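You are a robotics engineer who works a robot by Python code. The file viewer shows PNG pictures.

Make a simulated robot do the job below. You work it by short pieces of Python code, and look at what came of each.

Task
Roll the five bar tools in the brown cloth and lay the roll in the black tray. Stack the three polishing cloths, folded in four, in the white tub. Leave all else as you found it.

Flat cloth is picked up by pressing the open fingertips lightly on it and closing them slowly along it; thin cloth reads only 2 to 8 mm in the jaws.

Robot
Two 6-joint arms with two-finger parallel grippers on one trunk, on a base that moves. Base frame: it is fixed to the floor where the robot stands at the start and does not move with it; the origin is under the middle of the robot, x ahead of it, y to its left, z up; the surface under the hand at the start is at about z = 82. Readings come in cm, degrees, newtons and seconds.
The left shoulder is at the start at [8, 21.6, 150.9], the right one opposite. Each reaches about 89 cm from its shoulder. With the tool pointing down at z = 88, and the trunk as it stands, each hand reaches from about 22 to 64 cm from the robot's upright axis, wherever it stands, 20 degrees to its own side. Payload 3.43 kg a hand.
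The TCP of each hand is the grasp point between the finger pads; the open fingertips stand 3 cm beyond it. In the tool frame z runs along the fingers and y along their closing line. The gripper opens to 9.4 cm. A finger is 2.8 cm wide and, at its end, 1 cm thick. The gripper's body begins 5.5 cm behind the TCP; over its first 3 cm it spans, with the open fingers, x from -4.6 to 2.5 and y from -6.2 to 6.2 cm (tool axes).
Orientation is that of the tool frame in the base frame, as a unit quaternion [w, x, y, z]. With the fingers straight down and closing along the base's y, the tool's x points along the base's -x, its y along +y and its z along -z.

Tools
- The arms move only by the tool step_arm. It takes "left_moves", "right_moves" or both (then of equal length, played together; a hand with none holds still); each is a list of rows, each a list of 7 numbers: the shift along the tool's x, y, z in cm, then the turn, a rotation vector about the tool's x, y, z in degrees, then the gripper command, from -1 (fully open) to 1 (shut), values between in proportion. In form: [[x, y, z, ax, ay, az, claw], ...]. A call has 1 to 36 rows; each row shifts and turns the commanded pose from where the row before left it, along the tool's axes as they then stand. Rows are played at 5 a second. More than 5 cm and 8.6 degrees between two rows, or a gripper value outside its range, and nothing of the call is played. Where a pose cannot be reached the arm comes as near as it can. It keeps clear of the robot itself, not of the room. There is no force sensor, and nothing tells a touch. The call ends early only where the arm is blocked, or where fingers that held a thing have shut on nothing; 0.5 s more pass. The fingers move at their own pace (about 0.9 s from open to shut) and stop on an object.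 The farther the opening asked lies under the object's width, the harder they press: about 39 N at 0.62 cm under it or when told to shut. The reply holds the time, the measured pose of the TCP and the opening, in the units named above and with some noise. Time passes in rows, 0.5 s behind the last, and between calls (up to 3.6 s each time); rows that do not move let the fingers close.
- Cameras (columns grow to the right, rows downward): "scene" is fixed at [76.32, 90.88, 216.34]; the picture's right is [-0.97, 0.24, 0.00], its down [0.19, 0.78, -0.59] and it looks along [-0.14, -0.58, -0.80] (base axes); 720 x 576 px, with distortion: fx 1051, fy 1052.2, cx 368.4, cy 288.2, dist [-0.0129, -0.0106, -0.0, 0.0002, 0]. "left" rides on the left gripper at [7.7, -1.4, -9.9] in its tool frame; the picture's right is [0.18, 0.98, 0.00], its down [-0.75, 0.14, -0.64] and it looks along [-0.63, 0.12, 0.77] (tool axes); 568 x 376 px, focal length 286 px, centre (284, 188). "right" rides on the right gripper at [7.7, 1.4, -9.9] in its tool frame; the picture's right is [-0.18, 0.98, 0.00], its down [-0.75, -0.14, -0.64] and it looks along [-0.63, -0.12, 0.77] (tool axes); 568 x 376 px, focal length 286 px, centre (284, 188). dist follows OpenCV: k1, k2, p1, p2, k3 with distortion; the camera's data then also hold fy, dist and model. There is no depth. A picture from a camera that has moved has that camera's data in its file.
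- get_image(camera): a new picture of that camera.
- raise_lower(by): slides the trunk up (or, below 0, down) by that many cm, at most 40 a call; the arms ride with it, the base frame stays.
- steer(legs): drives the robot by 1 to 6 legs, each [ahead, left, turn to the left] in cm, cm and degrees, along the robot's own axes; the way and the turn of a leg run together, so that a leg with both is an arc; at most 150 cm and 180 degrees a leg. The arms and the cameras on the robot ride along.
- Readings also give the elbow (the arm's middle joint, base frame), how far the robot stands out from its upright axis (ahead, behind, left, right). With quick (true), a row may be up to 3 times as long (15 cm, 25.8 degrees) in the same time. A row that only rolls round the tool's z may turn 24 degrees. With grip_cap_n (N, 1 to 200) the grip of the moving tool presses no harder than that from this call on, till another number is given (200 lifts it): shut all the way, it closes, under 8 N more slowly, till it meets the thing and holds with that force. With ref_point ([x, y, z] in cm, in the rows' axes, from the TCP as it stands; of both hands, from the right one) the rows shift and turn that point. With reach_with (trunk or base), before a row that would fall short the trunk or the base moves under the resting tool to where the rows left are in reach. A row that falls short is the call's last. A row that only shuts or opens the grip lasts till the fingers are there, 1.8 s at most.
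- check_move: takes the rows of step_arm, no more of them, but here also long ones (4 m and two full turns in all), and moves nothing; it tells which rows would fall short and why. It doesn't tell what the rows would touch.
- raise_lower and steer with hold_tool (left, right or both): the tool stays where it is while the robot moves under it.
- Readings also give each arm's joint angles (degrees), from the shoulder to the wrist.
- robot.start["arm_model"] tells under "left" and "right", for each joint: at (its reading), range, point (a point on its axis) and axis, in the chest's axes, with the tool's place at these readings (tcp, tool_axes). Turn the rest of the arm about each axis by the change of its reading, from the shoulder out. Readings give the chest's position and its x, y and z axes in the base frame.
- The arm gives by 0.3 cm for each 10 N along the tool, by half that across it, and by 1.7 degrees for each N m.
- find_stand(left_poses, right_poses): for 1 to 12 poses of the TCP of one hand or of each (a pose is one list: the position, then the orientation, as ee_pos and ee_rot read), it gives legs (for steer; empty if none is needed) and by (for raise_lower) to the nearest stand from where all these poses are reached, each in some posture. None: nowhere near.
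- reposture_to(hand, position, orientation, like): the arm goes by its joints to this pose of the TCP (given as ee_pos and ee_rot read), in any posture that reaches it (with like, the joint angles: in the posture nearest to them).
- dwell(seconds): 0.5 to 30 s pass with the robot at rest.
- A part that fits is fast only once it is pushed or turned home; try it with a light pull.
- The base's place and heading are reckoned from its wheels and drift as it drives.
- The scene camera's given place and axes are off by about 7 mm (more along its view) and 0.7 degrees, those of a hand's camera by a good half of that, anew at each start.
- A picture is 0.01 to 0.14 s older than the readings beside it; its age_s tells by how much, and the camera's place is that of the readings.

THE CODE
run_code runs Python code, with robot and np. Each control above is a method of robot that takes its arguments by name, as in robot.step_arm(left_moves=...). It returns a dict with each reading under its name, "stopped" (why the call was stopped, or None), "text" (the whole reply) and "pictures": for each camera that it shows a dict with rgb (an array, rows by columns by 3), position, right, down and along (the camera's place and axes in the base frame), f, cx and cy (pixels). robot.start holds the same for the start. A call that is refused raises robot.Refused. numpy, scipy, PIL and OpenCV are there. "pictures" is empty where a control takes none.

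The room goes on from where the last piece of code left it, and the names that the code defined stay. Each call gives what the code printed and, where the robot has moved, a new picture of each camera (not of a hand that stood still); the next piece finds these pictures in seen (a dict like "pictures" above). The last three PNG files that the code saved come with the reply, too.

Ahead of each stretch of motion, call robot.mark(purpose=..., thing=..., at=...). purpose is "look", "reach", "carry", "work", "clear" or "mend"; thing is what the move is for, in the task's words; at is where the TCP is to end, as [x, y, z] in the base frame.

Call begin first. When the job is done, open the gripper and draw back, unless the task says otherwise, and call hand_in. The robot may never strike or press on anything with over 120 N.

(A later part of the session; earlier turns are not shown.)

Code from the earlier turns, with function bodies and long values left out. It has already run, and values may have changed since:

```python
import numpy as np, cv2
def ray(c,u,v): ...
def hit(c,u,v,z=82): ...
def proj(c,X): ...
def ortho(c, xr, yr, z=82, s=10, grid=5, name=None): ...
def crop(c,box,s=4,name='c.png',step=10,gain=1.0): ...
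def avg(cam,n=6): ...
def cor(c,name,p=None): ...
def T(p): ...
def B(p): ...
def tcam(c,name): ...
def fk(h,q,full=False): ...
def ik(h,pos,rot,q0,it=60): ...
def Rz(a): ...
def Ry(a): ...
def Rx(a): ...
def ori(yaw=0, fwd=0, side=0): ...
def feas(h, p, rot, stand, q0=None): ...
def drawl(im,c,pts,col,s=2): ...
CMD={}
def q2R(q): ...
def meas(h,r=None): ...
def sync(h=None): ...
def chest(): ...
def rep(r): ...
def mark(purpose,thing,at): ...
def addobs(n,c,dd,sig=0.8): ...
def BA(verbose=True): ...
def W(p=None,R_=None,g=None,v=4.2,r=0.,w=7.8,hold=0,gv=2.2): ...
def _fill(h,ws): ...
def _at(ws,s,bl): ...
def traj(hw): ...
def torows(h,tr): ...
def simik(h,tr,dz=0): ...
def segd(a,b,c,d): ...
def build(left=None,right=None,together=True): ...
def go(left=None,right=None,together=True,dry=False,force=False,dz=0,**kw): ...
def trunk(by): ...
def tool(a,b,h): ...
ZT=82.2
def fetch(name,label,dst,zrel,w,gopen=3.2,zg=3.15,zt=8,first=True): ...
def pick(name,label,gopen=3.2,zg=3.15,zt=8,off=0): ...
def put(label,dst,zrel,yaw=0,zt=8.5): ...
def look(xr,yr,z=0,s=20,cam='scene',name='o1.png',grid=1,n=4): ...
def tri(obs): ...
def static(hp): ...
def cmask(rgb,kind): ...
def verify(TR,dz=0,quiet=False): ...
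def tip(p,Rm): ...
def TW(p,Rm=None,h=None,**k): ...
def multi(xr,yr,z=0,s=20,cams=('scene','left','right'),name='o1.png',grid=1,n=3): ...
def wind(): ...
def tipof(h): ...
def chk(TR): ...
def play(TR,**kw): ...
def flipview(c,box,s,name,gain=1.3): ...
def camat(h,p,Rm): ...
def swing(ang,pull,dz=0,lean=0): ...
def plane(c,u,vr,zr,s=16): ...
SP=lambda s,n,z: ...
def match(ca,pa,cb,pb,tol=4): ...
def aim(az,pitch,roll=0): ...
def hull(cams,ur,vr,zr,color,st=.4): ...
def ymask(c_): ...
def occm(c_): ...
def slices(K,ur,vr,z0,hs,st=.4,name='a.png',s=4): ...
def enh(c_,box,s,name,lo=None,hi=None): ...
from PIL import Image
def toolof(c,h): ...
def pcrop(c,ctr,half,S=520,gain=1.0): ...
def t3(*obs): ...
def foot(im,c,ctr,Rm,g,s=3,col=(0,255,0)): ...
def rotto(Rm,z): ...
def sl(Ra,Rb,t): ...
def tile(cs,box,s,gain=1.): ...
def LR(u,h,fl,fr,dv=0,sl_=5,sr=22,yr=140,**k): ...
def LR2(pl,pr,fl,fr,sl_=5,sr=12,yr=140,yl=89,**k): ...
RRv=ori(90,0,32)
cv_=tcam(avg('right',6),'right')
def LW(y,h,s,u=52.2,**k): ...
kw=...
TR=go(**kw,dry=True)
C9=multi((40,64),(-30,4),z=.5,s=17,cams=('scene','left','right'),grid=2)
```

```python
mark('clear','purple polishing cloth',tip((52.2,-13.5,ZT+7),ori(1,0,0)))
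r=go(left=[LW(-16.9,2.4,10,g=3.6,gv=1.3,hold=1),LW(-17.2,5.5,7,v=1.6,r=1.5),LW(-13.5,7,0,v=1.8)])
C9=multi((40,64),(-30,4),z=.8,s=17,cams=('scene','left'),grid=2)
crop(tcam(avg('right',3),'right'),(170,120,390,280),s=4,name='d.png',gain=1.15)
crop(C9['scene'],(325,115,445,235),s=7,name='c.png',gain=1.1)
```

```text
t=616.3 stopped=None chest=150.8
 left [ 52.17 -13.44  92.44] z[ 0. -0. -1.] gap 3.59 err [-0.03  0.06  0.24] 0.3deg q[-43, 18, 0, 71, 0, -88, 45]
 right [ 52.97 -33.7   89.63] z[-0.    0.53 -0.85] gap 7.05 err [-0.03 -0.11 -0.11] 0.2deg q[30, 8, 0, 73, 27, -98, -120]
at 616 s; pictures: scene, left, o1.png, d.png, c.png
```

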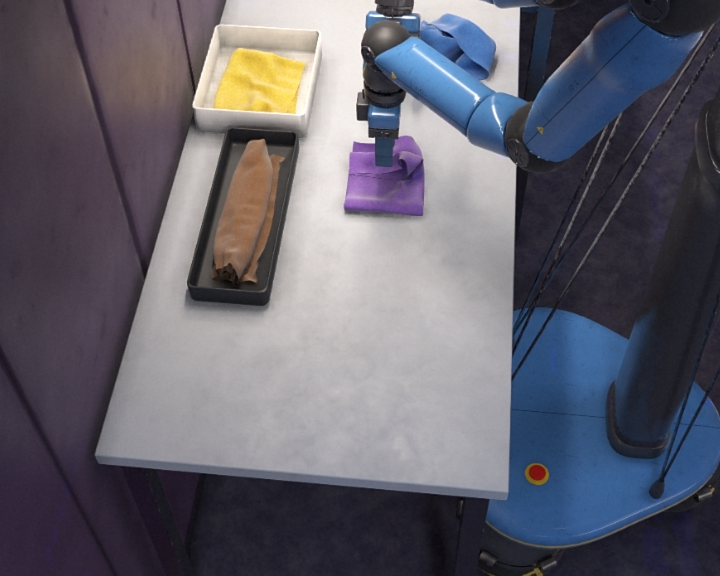

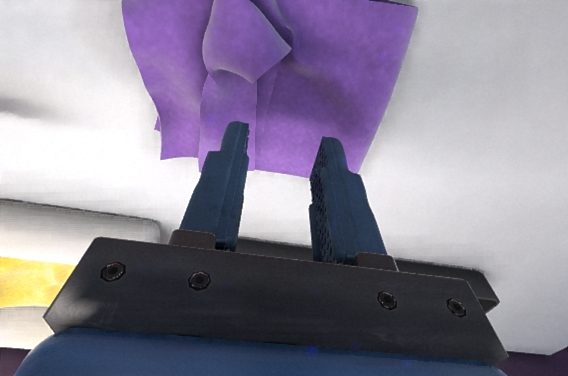

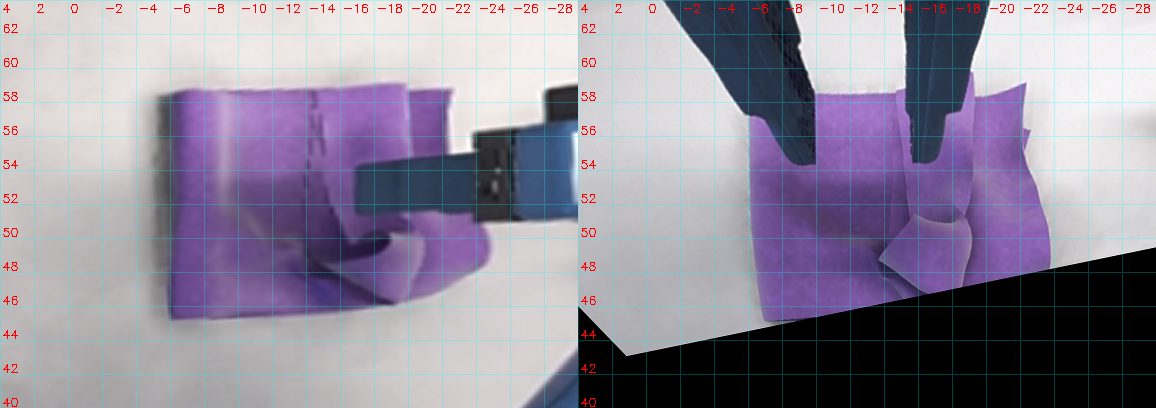

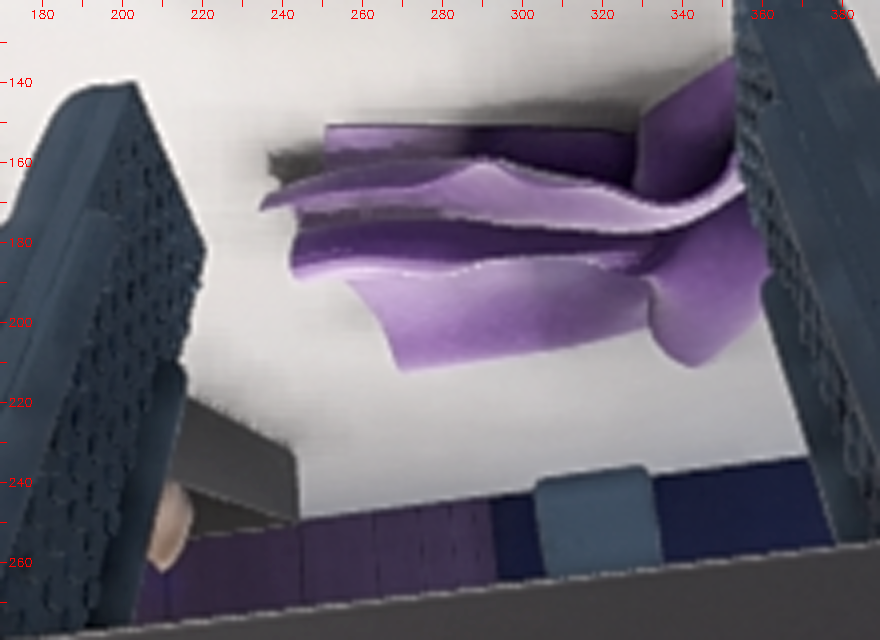

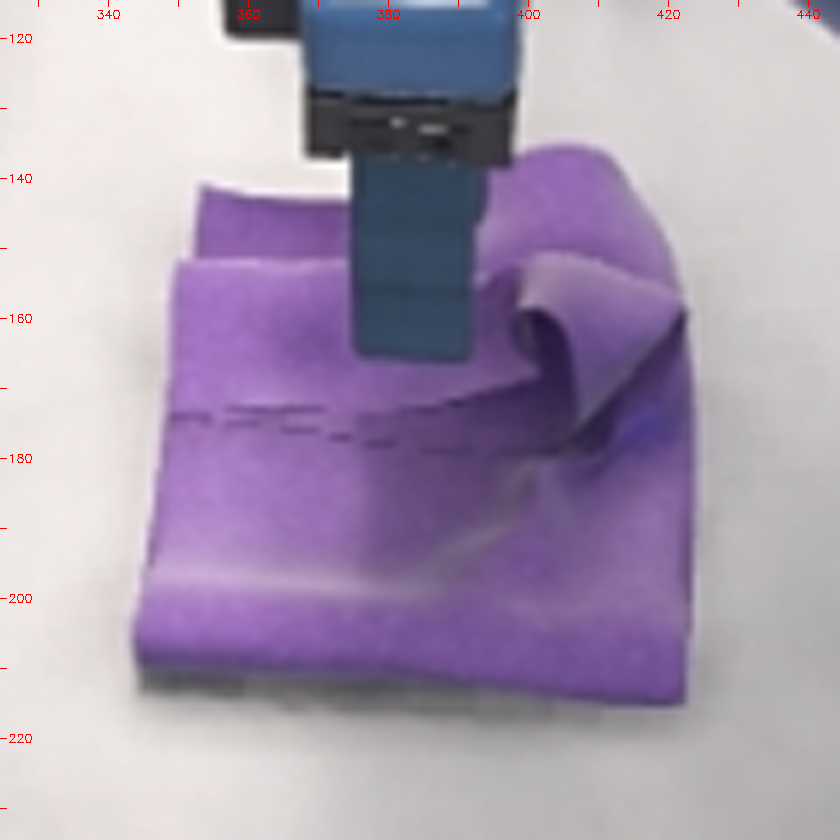

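```python
mark('work','purple polishing cloth',tip((51,-24,ZT+3),ori(1,0,-14)))
kw=dict(left=[LW(-11.3,3.2,-6,u=51,g=0,v=1.4,r=.8),LW(-11.5,.7,-9,u=50.9,v=1.2,r=.5),LW(-17,.8,-12,u=50.9,v=1.1,r=1),LW(-23.2,1.3,-15,u=50.9,v=1.2,r=.8),LW(-23.5,4.5,-14,u=50.9,v=1.5,r=1.5),LW(-15,9,-3,u=52,g=3,v=2.4)])
TR=go(**kw,dry=True); chk(TR)
r=go(**kw)
C9=multi((40,64),(-32,2),z=.8,s=17,cams=('scene','left'),grid=2)
crop(tcam(avg('right',3),'right'),(170,80,390,260),s=4,name='d.png',gain=1.15)
crop(C9['scene'],(325,105,445,235),s=7,name='c.png',gain=1.1)
```

```text
left rows 22 ik miss 0.02cm 0.0deg @9 max dq 6 j6 min -90 j4 min 48 elbow zmin 116 body low 7.8 qend [-44, 18, 0, 74, 2, -90, 45]
arm-arm clearance 5.6 @16
every row is in reach
t=621.2 stopped=None chest=150.8
 left [ 51.91 -14.82  94.33] z[-0.   -0.06 -1.  ] gap 2.99 err [-0.09  0.03  0.13] 0.2deg q[-44, 17, 0, 75, 2, -90, 45]
 right [ 52.96 -33.68  89.64] z[-0.    0.53 -0.85] gap 7.05 err [-0.04 -0.09 -0.1 ] 0.2deg q[30, 8, 0, 73, 27, -98, -120]
at 621 s; pictures: scene, left, o1.png, d.png, c.png
```

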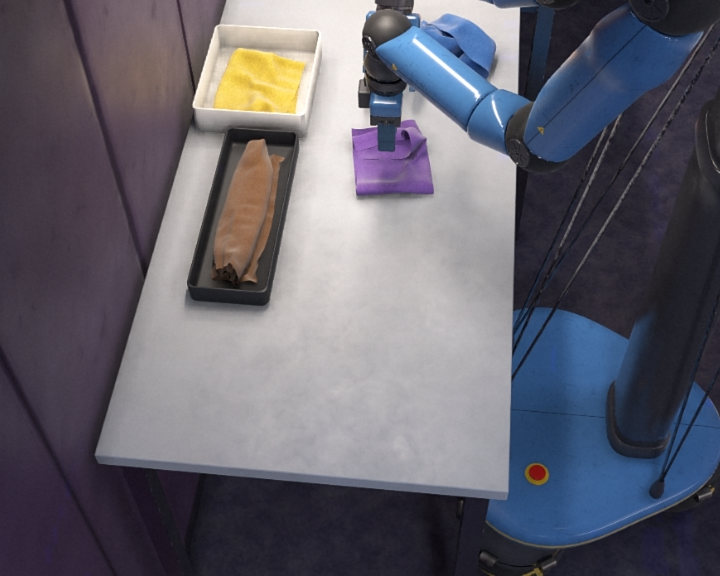

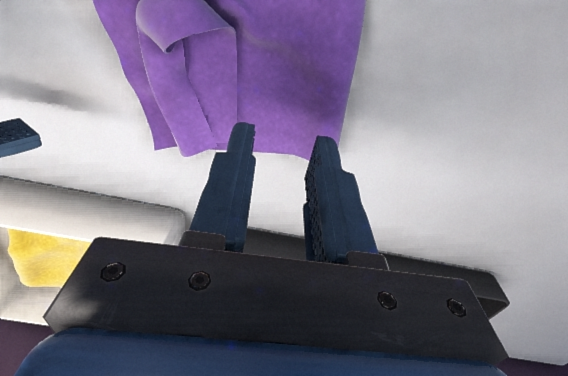

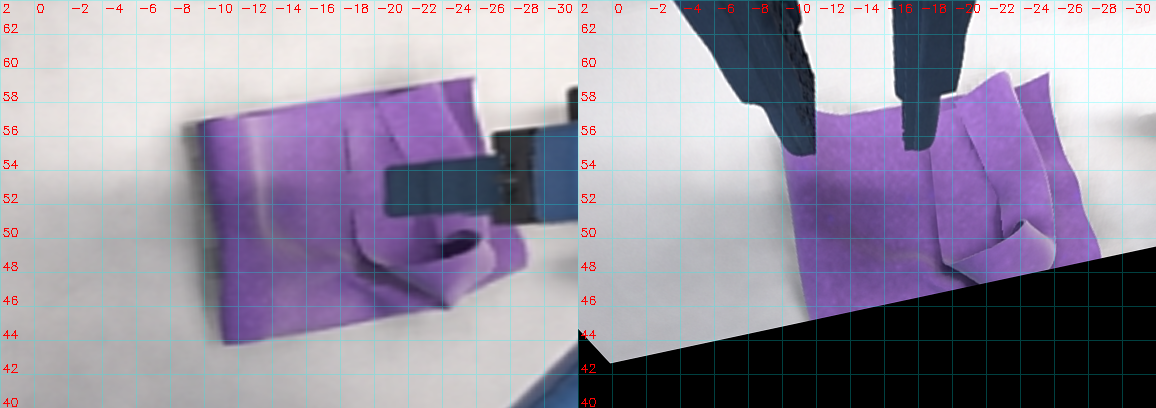

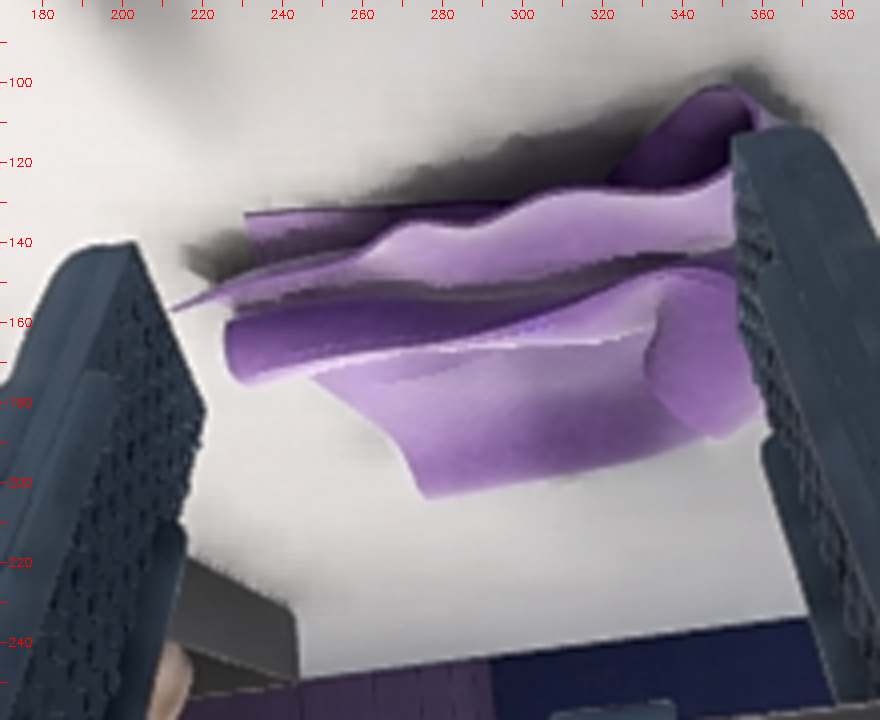

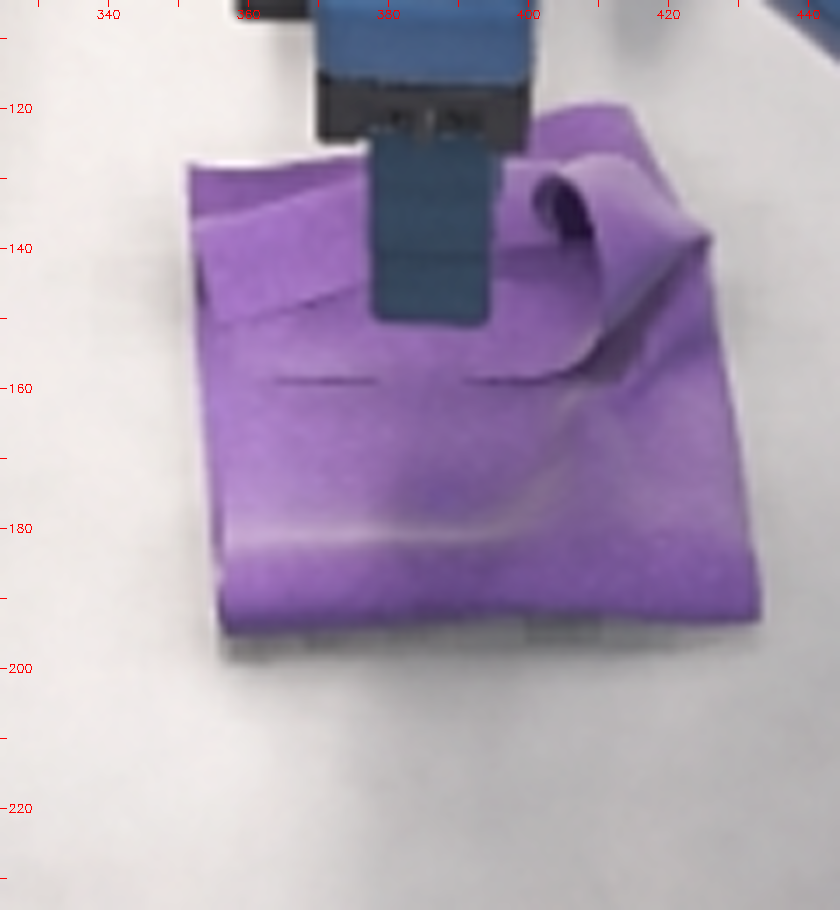

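```python
RLk=ori(8,0,-24); RRi=ori(99,0,12); e_=np.array([.156,-.988,0])
s0=np.array([52.5,-19.2,ZT+.45])
mark('mend','purple polishing cloth',tip(s0,RRi))
kw=dict(left=[TW((50.6,-11.6,ZT+3.2),RLk,g=0,v=2,r=1),TW((50.6,-11.8,ZT+.3),RLk,v=1.1)],
        right=[TW(s0+[0,-1,6],RRi,g=4.4,v=2.4,r=1.5),TW(s0+[0,0,2.6],RRi,v=1.4)])
TR=go(**kw,dry=True); chk(TR)
r=go(**kw)
c=tcam(avg('right',3),'right'); im=cv2.resize(np.clip(c['rgb']*1.15,0,255).astype(np.uint8),None,fx=3,fy=3,interpolation=cv2.INTER_CUBIC)
foot(im,c,s0+[0,0,.5],RRi,4.4); Image.fromarray(im[0:750,300:1400]).save('d.png')
```

```text
left rows 9 ik miss 0.01cm 0.0deg @8 max dq 4 j6 min -88 j4 min 69 elbow zmin 115 body low 5.3 qend [-33, 7, 0, 69, 22, -64, 33]
right rows 9 ik miss 0.01cm 0.0deg @8 max dq 6 j6 min -97 j4 min 76 elbow zmin 114 body low 10.3 qend [-1, -2, 0, 87, 12, -85, -99]
arm-arm clearance 3.0 @8
every row is in reach
t=623.4 stopped=None chest=150.8
 left [ 50.6  -10.52  85.48] z[-0.   -0.41 -0.91] gap 0.00 err [-0.    0.06  0.24] 0.4deg q[-33, 7, 0, 70, 22, -64, 33]
 right [ 52.4  -19.88  88.06] z[ 0.    0.21 -0.98] gap 4.34 err [-0.1  -0.05 -0.12] 0.2deg q[-1, -2, 0, 87, 12, -85, -99]
at 623 s; pictures: scene, right, left, d.png
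```

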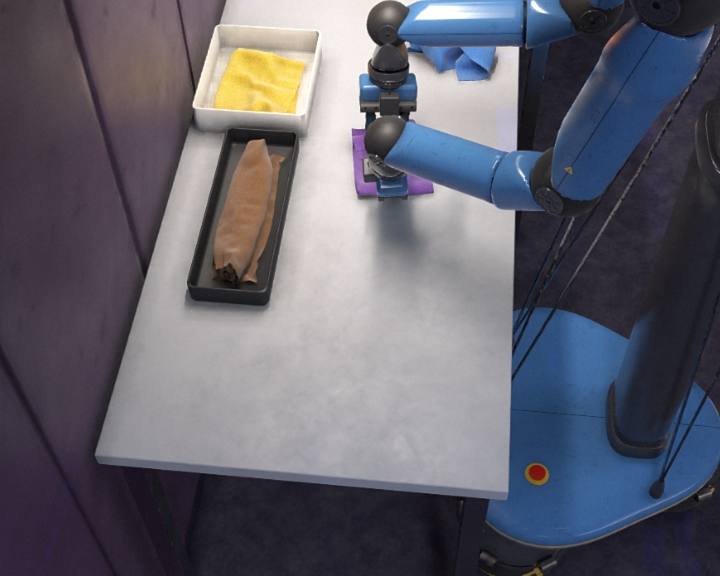

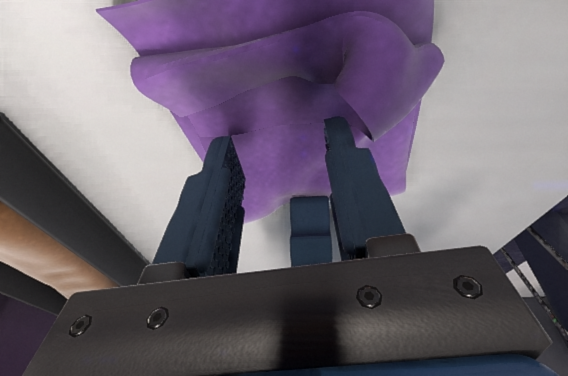

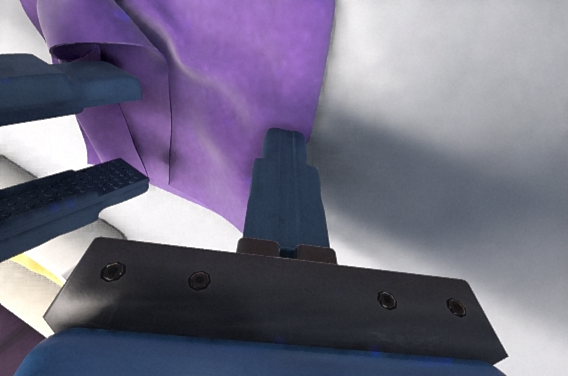

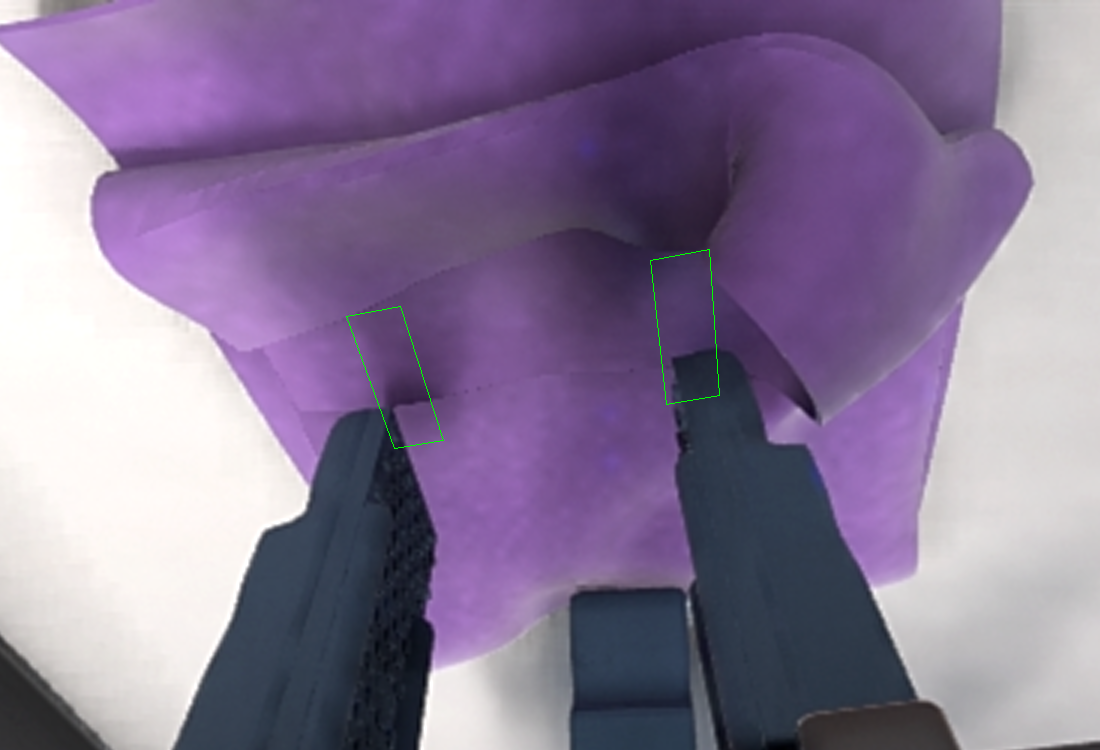

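```python
s0=np.array([52.5,-19.0,ZT+.5]); s1=s0+12.5*e_+[0,0,-.12]
mark('work','purple polishing cloth',tip(s1,RRi))
pk=(50.6,-11.8,ZT+.05)
kw=dict(left=[TW(pk,RLk),TW(pk,RLk),TW(pk,RLk),TW(pk,RLk)],
        right=[TW(s0,RRi,v=.9),TW(s1,RRi,v=1.1,r=.3),TW(s1+[0,-.7,4],RRi,v=1.6,r=1.2),TW(s1+[-.5,-1,8],ori(95,0,8),v=2)])
r=go(**kw)
C9=multi((40,64),(-36,-4),z=.8,s=17,cams=('scene','left','right'),grid=2)
crop(C9['right'],(150,40,450,280),s=4,name='d.png',gain=1.15)
```

```text
t=627.9 stopped=None chest=150.8
 left [ 50.49 -10.54  85.27] z[-0.   -0.41 -0.91] gap 0.00 err [-0.11  0.04  0.28] 0.3deg q[-33, 7, 0, 69, 22, -64, 33]
 right [ 53.8  -32.78  93.5 ] z[ 0.    0.14 -0.99] gap 4.34 err [-0.15 -0.01 -0.05] 0.3deg q[17, 2, 0, 93, 8, -97, -112]
at 628 s; pictures: scene, right, o1.png, d.png
```

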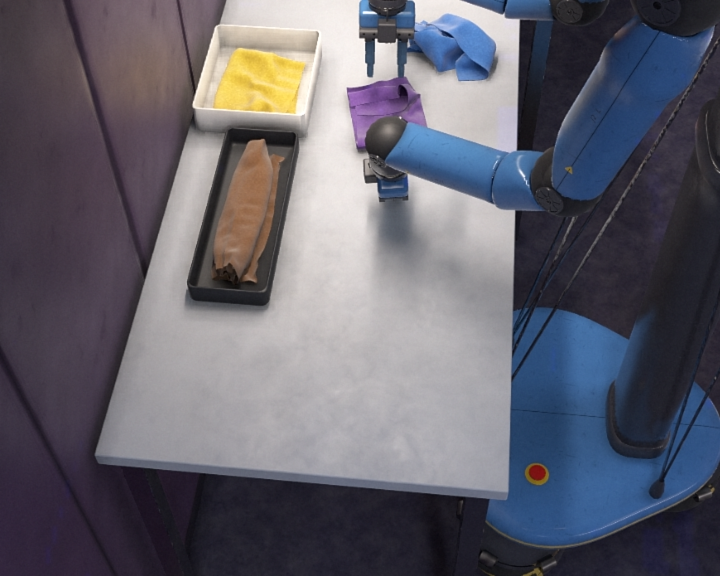

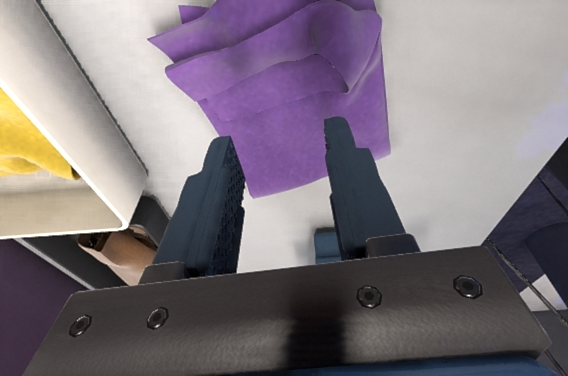

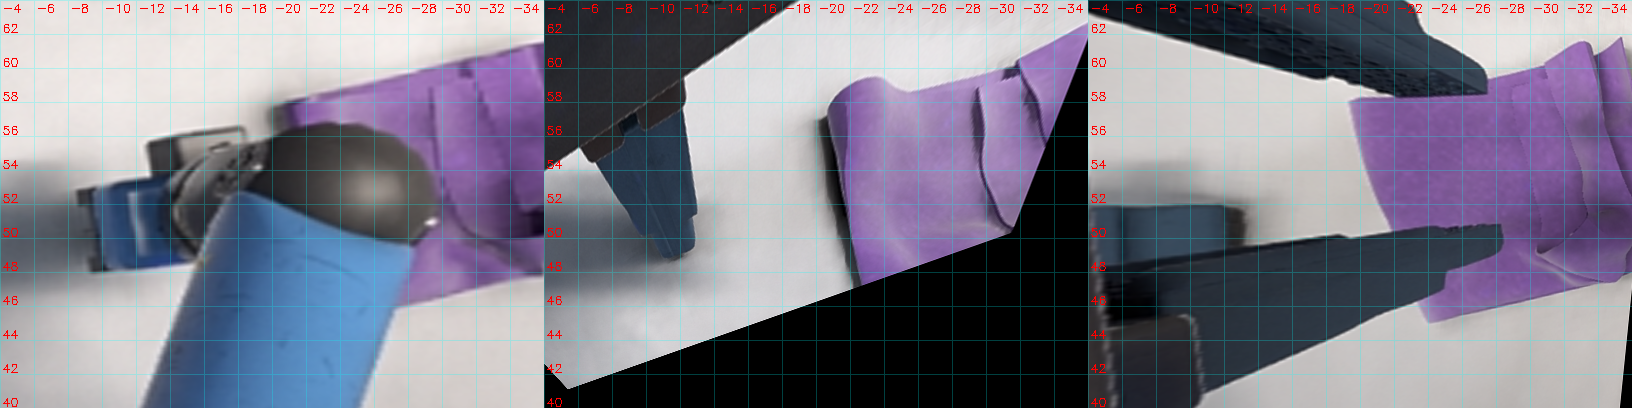

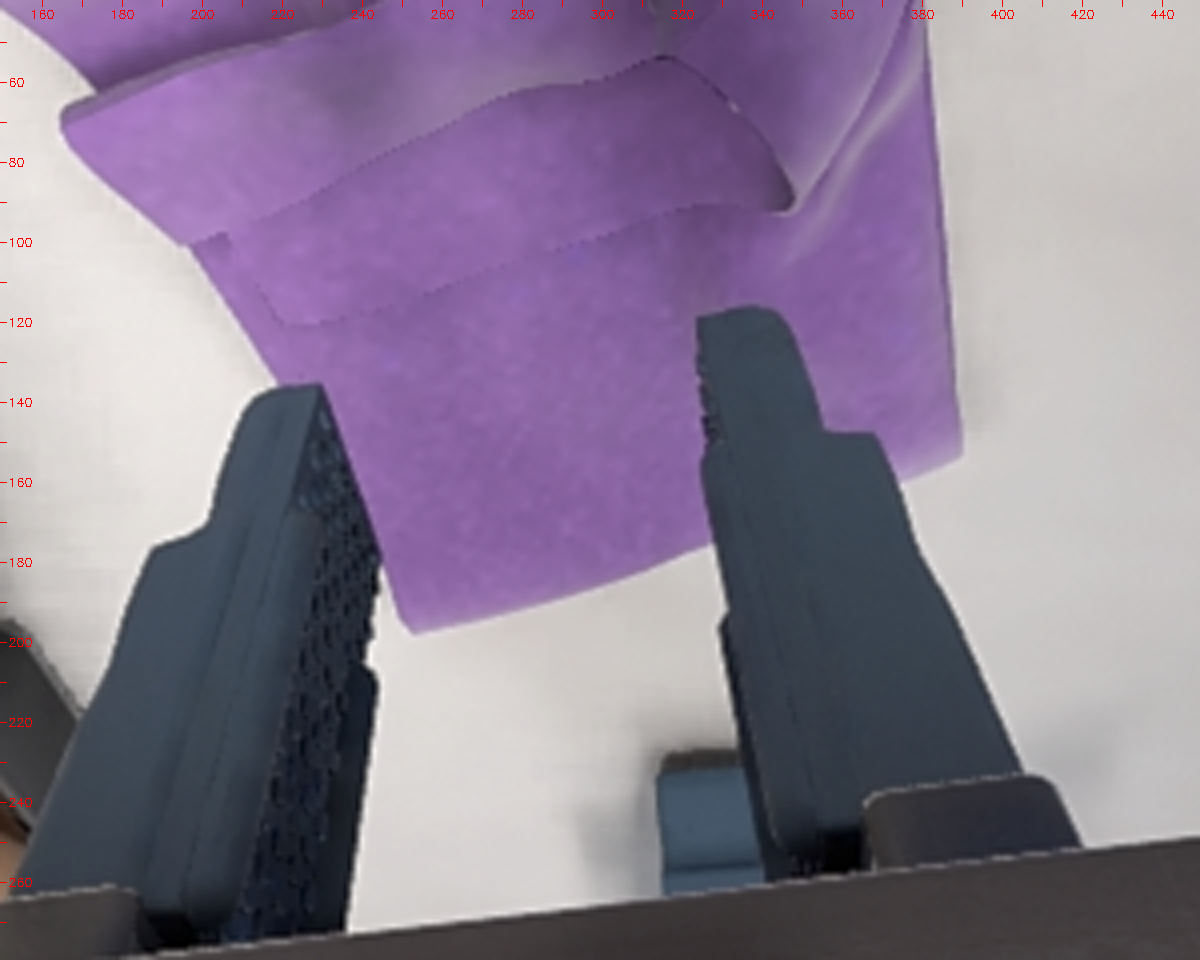

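```python
RRp=ori(14,0,0); d_=np.array([-np.sin(np.radians(14)),np.cos(np.radians(14)),0])
ns=np.array([51.6,-22.2,ZT])
mark('reach','purple polishing cloth',tip(ns-1.2*d_+[0,0,5],RRp))
kw=dict(left=[TW((51,-8,ZT+6),RLk,v=2.5,r=2.5),TW((54,0,ZT+17),ori(60,10,-35),g=4,v=3)],
        right=[TW((53.5,-30,ZT+8.5),ori(70,0,5),g=3.1,v=2.5,r=2.5),TW(ns-1.2*d_+[0,0,5],RRp,v=2.5)])
TR=go(**kw,dry=True); chk(TR)
r=go(**kw)
C9=multi((40,64),(-40,-14),z=1.0,s=22,cams=('scene','right'),grid=2)
c=C9['right']; im=cv2.resize(np.clip(c['rgb']*1.15,0,255).astype(np.uint8),None,fx=3,fy=3,interpolation=cv2.INTER_CUBIC)
foot(im,c,ns-1.2*d_+[0,0,1],RRp,3.1); Image.fromarray(im[0:750,100:1200]).save('d.png')
```

```text
left rows 12 ik miss 0.01cm 0.0deg @11 max dq 6 j6 min -86 j4 min 71 elbow zmin 114 body low 6.0 qend [-9, -6, 0, 109, 32, -86, 75]
right rows 12 ik miss 0.00cm 0.0deg @0 max dq 9 j6 min -97 j4 min 93 elbow zmin 114 body low 13.5 qend [-2, -3, 0, 93, 0, -90, -12]
arm-arm clearance 14.5 @9
every row is in reach
t=630.8 stopped=None chest=150.8
 left [ 53.4    1.75 101.84] z[ 0.17 -0.57 -0.8 ] gap 4.00 err [-0.07  0.06  0.22] 0.3deg q[-9, -6, 0, 110, 32, -86, 76]
 right [ 51.78 -23.44  90.11] z[ 0.01 -0.   -1.  ] gap 3.09 err [-0.11 -0.08 -0.09] 0.4deg q[-2, -4, 0, 93, 0, -90, -12]
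at 631 s; pictures: scene, right, left, o1.png, d.png
```

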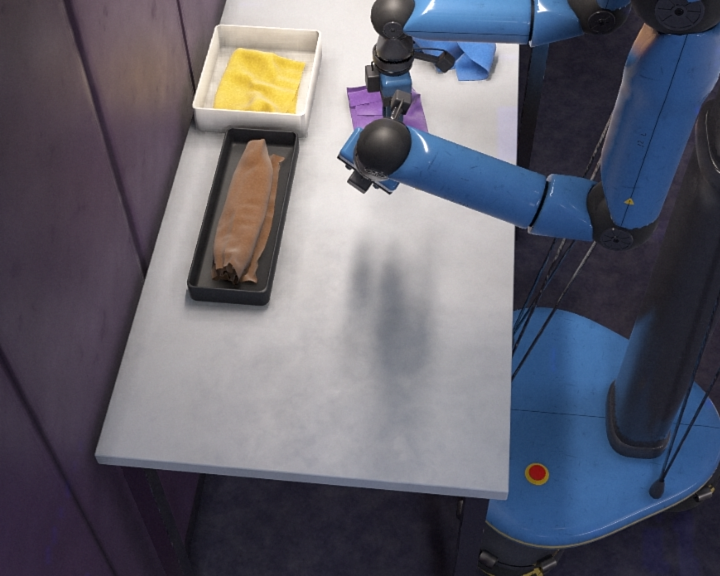

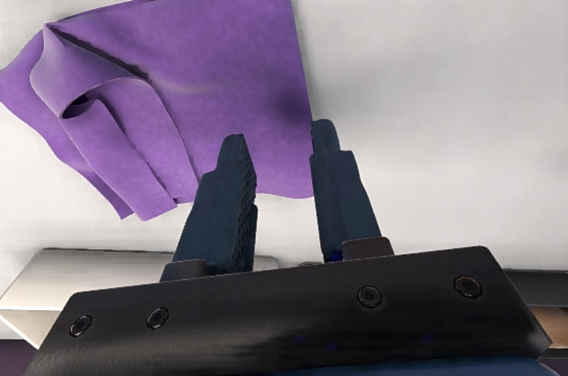

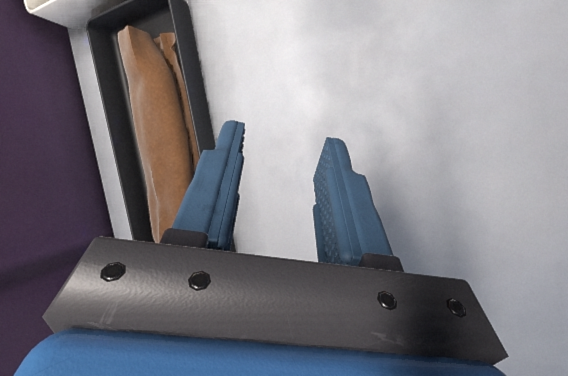

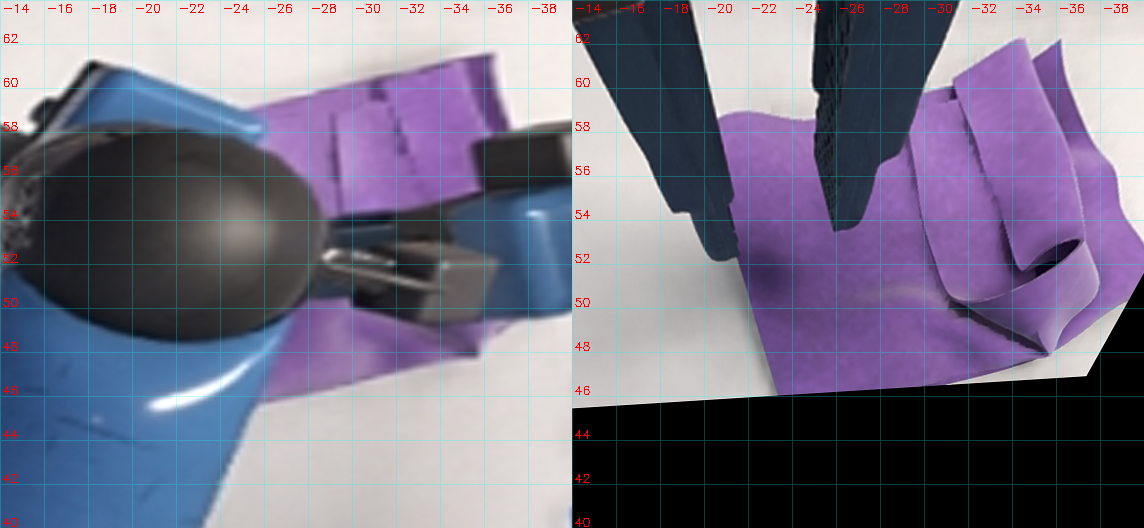

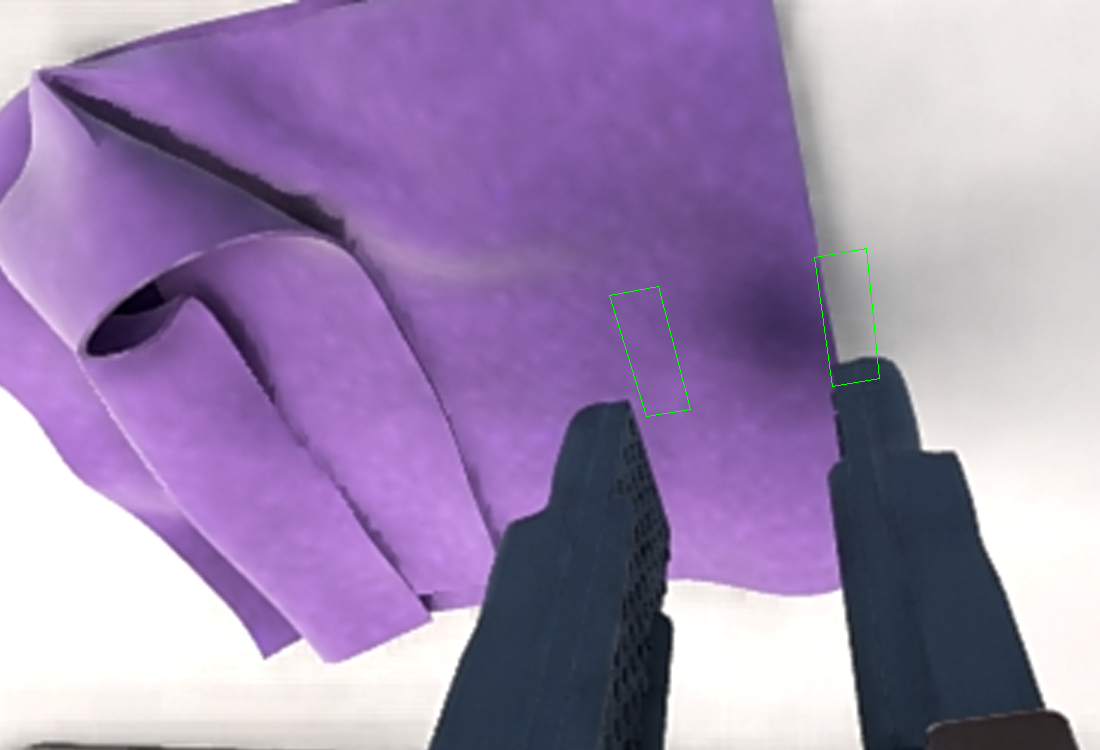

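```python
ns=np.array([51.7,-21.7,ZT]); p0=ns-1.15*d_+[0,0,.05]; p1=p0-1.6*d_
mark('reach','purple polishing cloth',tip(p1,RRp))
r=go(right=[TW(p0+[0,0,2.2],RRp,g=3.6,v=1.5),TW(p0,RRp,v=.8,hold=1),TW(p1,RRp,g=0,gv=.6,hold=2)])
c=tcam(avg('right',3),'right'); crop(c,(40,0,440,260),s=3,name='d.png',gain=1.2)
```

```text
t=634.3 stopped=None chest=150.8
 left [ 53.4    1.76 101.83] z[ 0.17 -0.57 -0.81] gap 4.00 err [-0.08  0.07  0.21] 0.2deg q[-9, -6, 0, 110, 32, -86, 75]
 right [ 52.28 -24.31  85.31] z[ 0.   -0.01 -1.  ] gap 0.36 err [-0.08  0.06  0.06] 0.4deg q[-1, -1, 0, 82, 0, -81, -14]
at 634 s; pictures: scene, right, d.png
```

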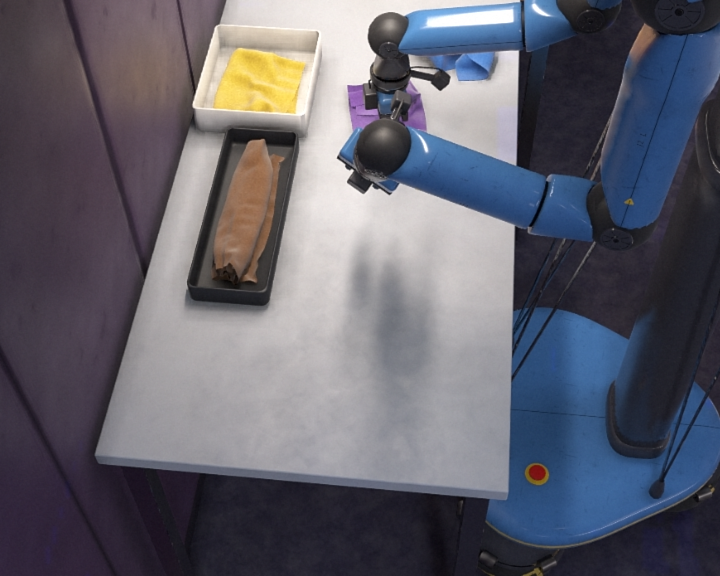

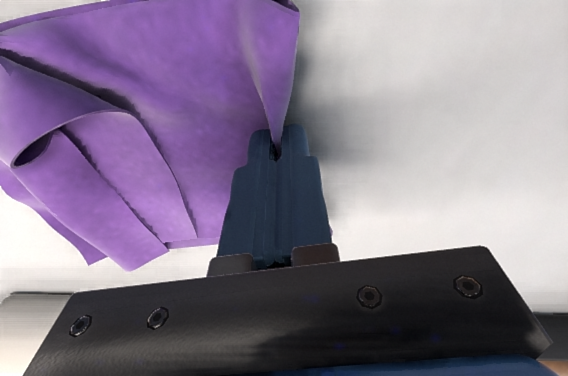

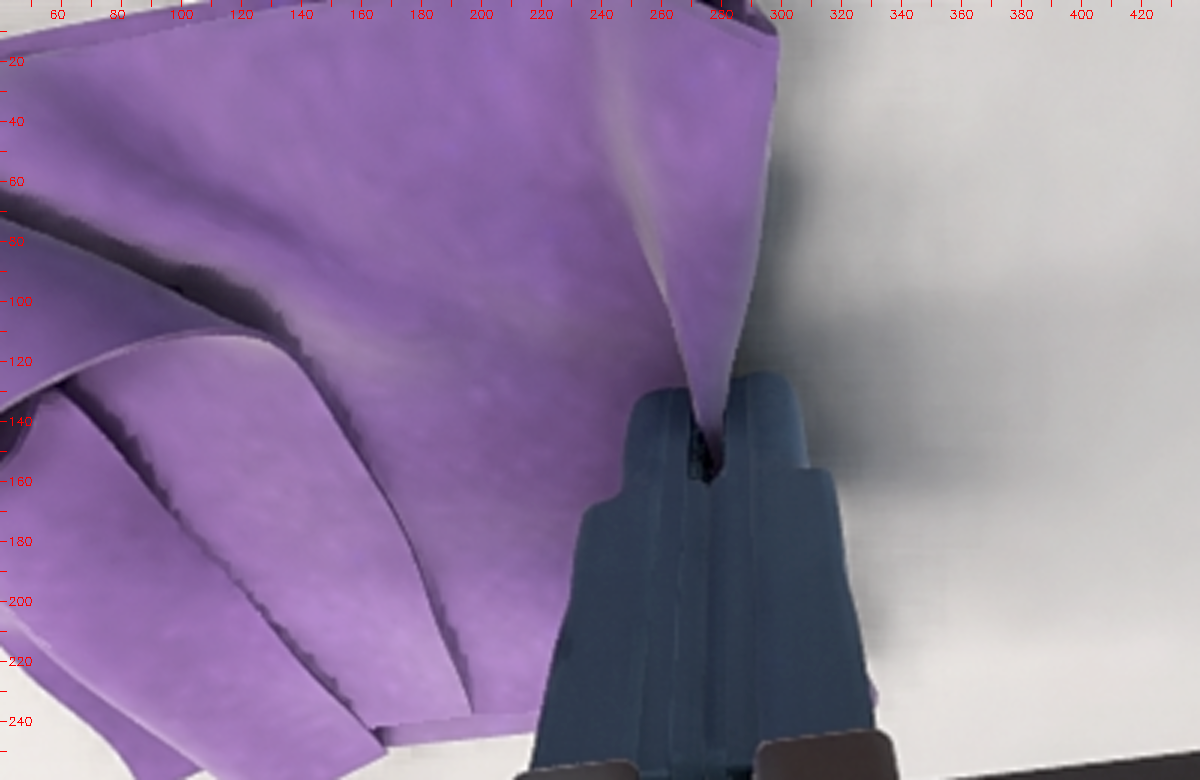

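```python
RRl=ori(3,3,0); Rlw=aim(-80,8,180)
mark('carry','purple polishing cloth',tip((58,-30,ZT+24),RRl))
Rl0=CMD['left'][1]
kw=dict(right=[TW((53,-26.5,ZT+9),ori(11,0,0),v=2,r=4),TW((58,-30,ZT+24),RRl,v=2.2)],
        left=[TW((54,2,ZT+20),sl(Rl0,Rlw,.4),r=2),TW((54,5,ZT+25),Rlw,g=4.5)])
TR=go(**kw,dry=True); chk(TR)
r=go(**kw)
```

```text
left rows 13 ik miss 0.01cm 0.0deg @12 max dq 5 j6 min -97 j4 min 94 elbow zmin 114 body low 19.4 qend [17, -4, 0, 94, 82, -97, 89]
right rows 13 ik miss 0.82cm 3.4deg @12 max dq 4 j6 min -115 j4 min 84 elbow zmin 114 body low 9.6 qend [8, 8, 0, 113, 1, -115, -11]
arm-arm clearance 17.6 @0
right hand would fall short: row 12, 13 (row 12: joint 5 at its end (1 is at the shoulder); short by 1.7 cm and 1.0 degrees; no clear posture reaches the last pose from here; it does with the base -7.1 cm ahead and 7.1 to the left; it does with the tool turned by [7.0, -13.0, 1.0] degrees about the base axes; with reach_with the robot looks for a place from which the rows are in reach)
right rows 13 ik miss 0.82cm 3.4deg @12 max dq 4 j6 min -115 j4 min 84 elbow zmin 114 body low 9.6 qend [8, 8, 0, 113, 1, -115, -11]
Traceback (most recent call last):
  File "code250", line 8, in <module>
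    r=go(**kw)
  File "code12", line 112, in go
    if not ok and not force: raise Exception('plan not ok')
                             ^^^^^^^^^^^^^^^^^^^^^^^^^^^^^^
Exception: plan not ok
at 634 s; pictures: scene
```

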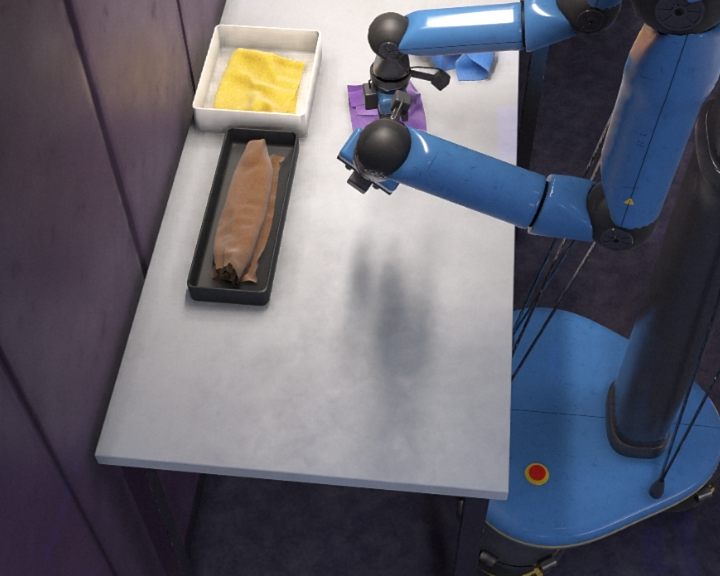

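```python
S5={k:tcam(avg(k,2),k) for k in('scene','left','right')}
crop(S5['scene'],(290,0,440,130),s=7,name='c.png',gain=1.5)
crop(S5['left'],(200,0,400,140),s=5,name='a.png',gain=1.5)
crop(S5['right'],(120,0,440,240),s=3,name='d.png',gain=1.2)
```

```text
at 634 s; pictures: c.png, a.png, d.png
```

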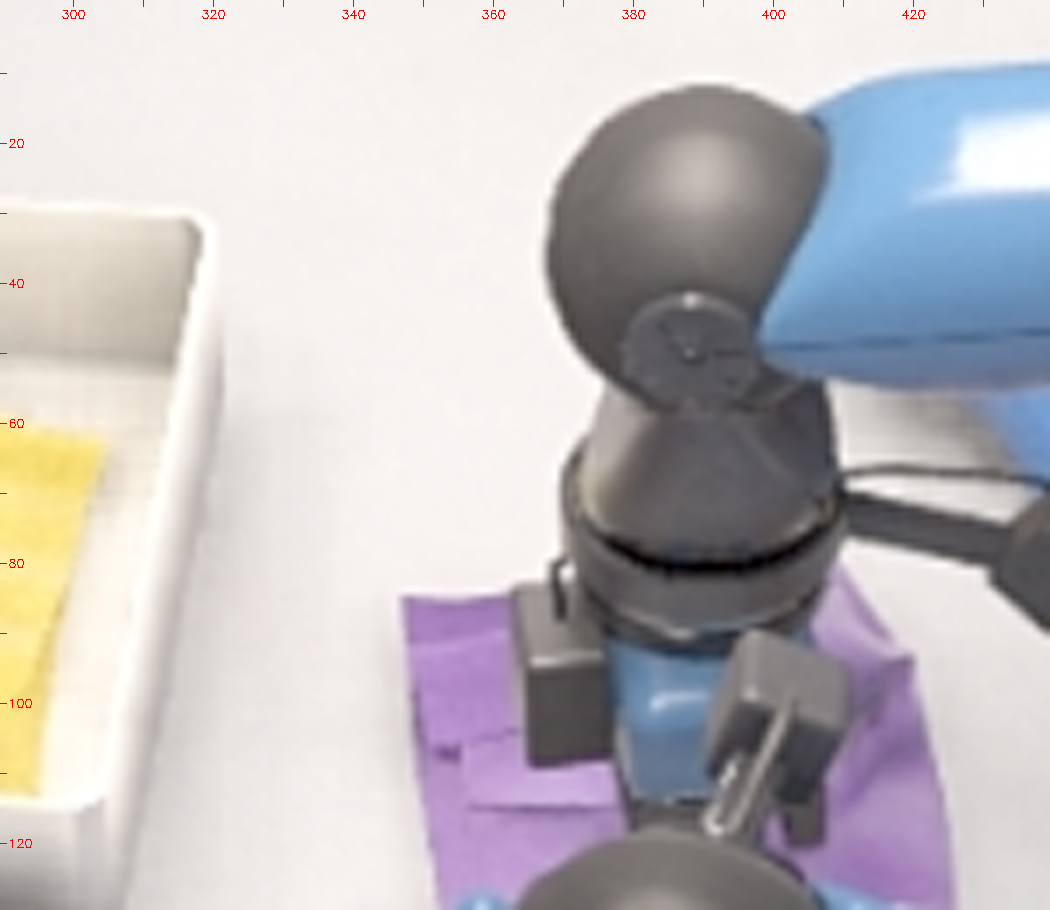

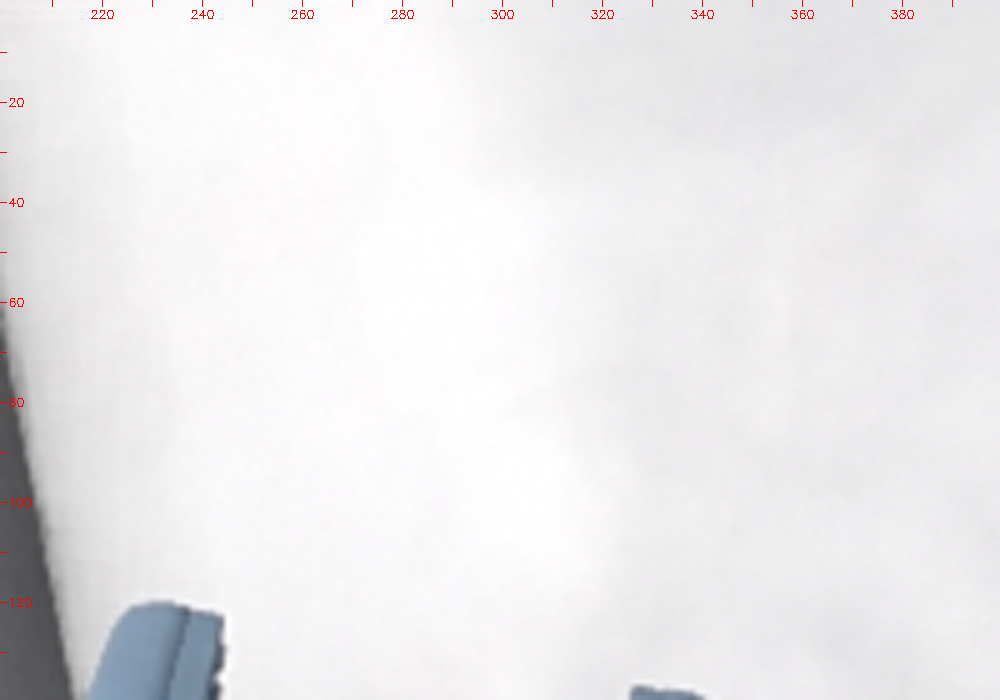

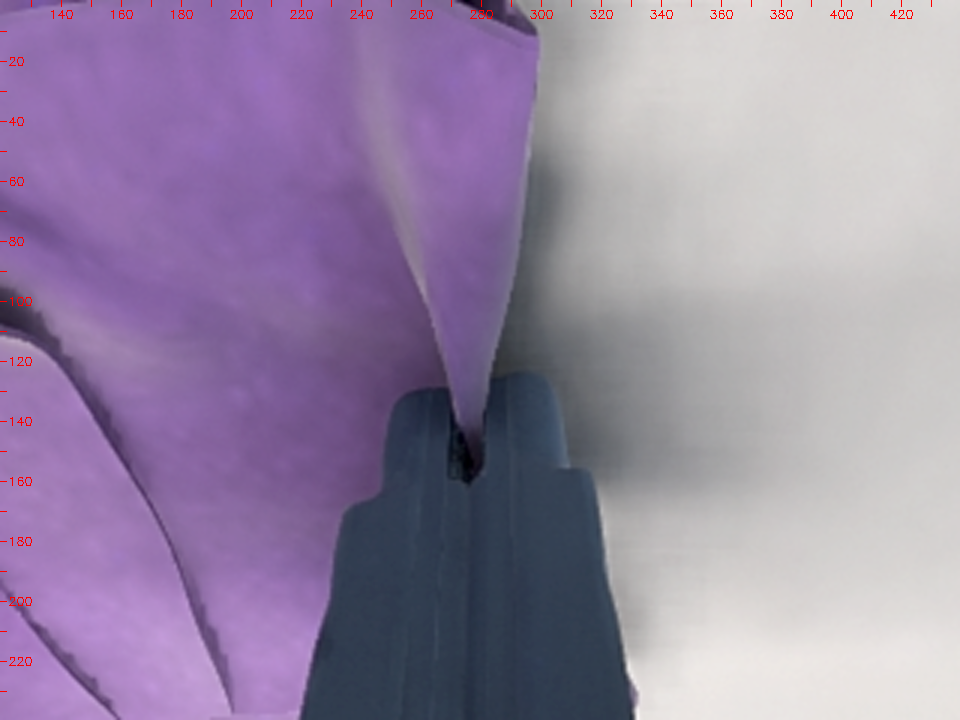

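```python
RRl=ori(3,4,0)
mark('carry','purple polishing cloth',tip((59,-29,ZT+21),RRl))
kw=dict(right=[TW((53,-26.5,ZT+9),ori(11,0,0),v=2,r=4),TW((59,-29,ZT+21),RRl,v=2.2)],
        left=[TW((54,2,ZT+20),sl(Rl0,Rlw,.4),r=2),TW((54,5,ZT+25),Rlw,g=4.5)])
r=go(**kw)
```

```text
t=637.3 stopped=None chest=150.8
 left [ 53.46   7.99 107.85] z[ 0.18 -0.97 -0.14] gap 4.60 err [-0.02  0.07  0.23] 0.3deg q[17, -4, 0, 95, 82, -97, 89]
 right [ 58.7  -29.03 106.11] z[ 0.07  0.   -1.  ] gap 0.36 err [-0.09 -0.03 -0.08] 0.4deg q[6, 9, 0, 108, 1, -113, -10]
at 637 s; pictures: scene, right, left
```

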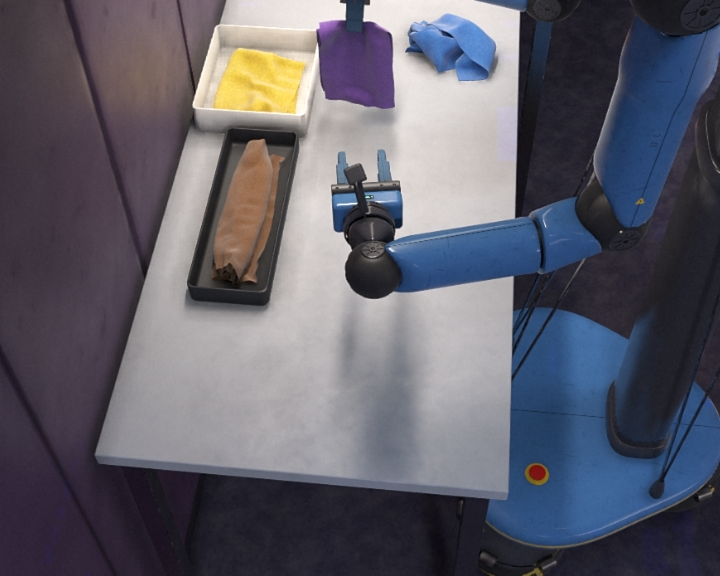

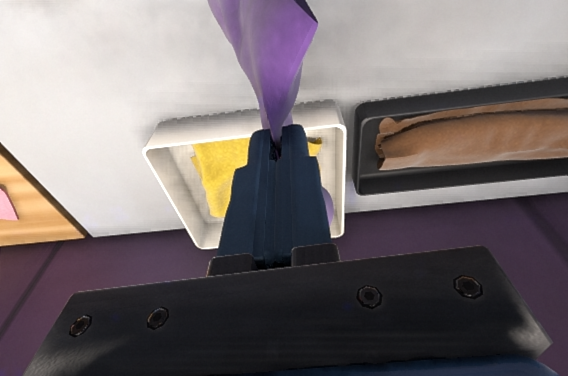

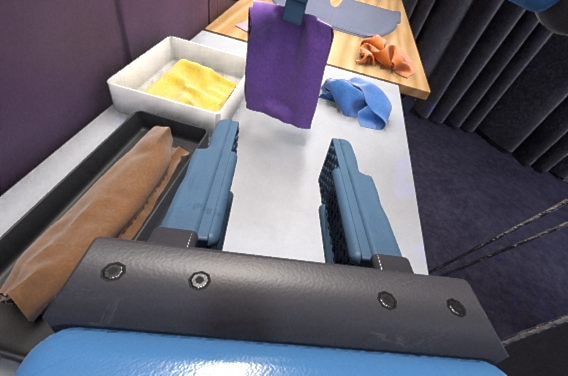

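```python
S5={k:tcam(avg(k,3),k) for k in('scene','left','right')}
crop(S5['scene'],(290,0,440,130),s=7,name='c.png',gain=1.6)
crop(S5['left'],(200,0,400,140),s=6,name='a.png',gain=1.6)
crop(S5['right'],(120,0,440,240),s=3,name='d.png',gain=1.2)
```

```text
at 640 s; pictures: c.png, a.png, d.png
```

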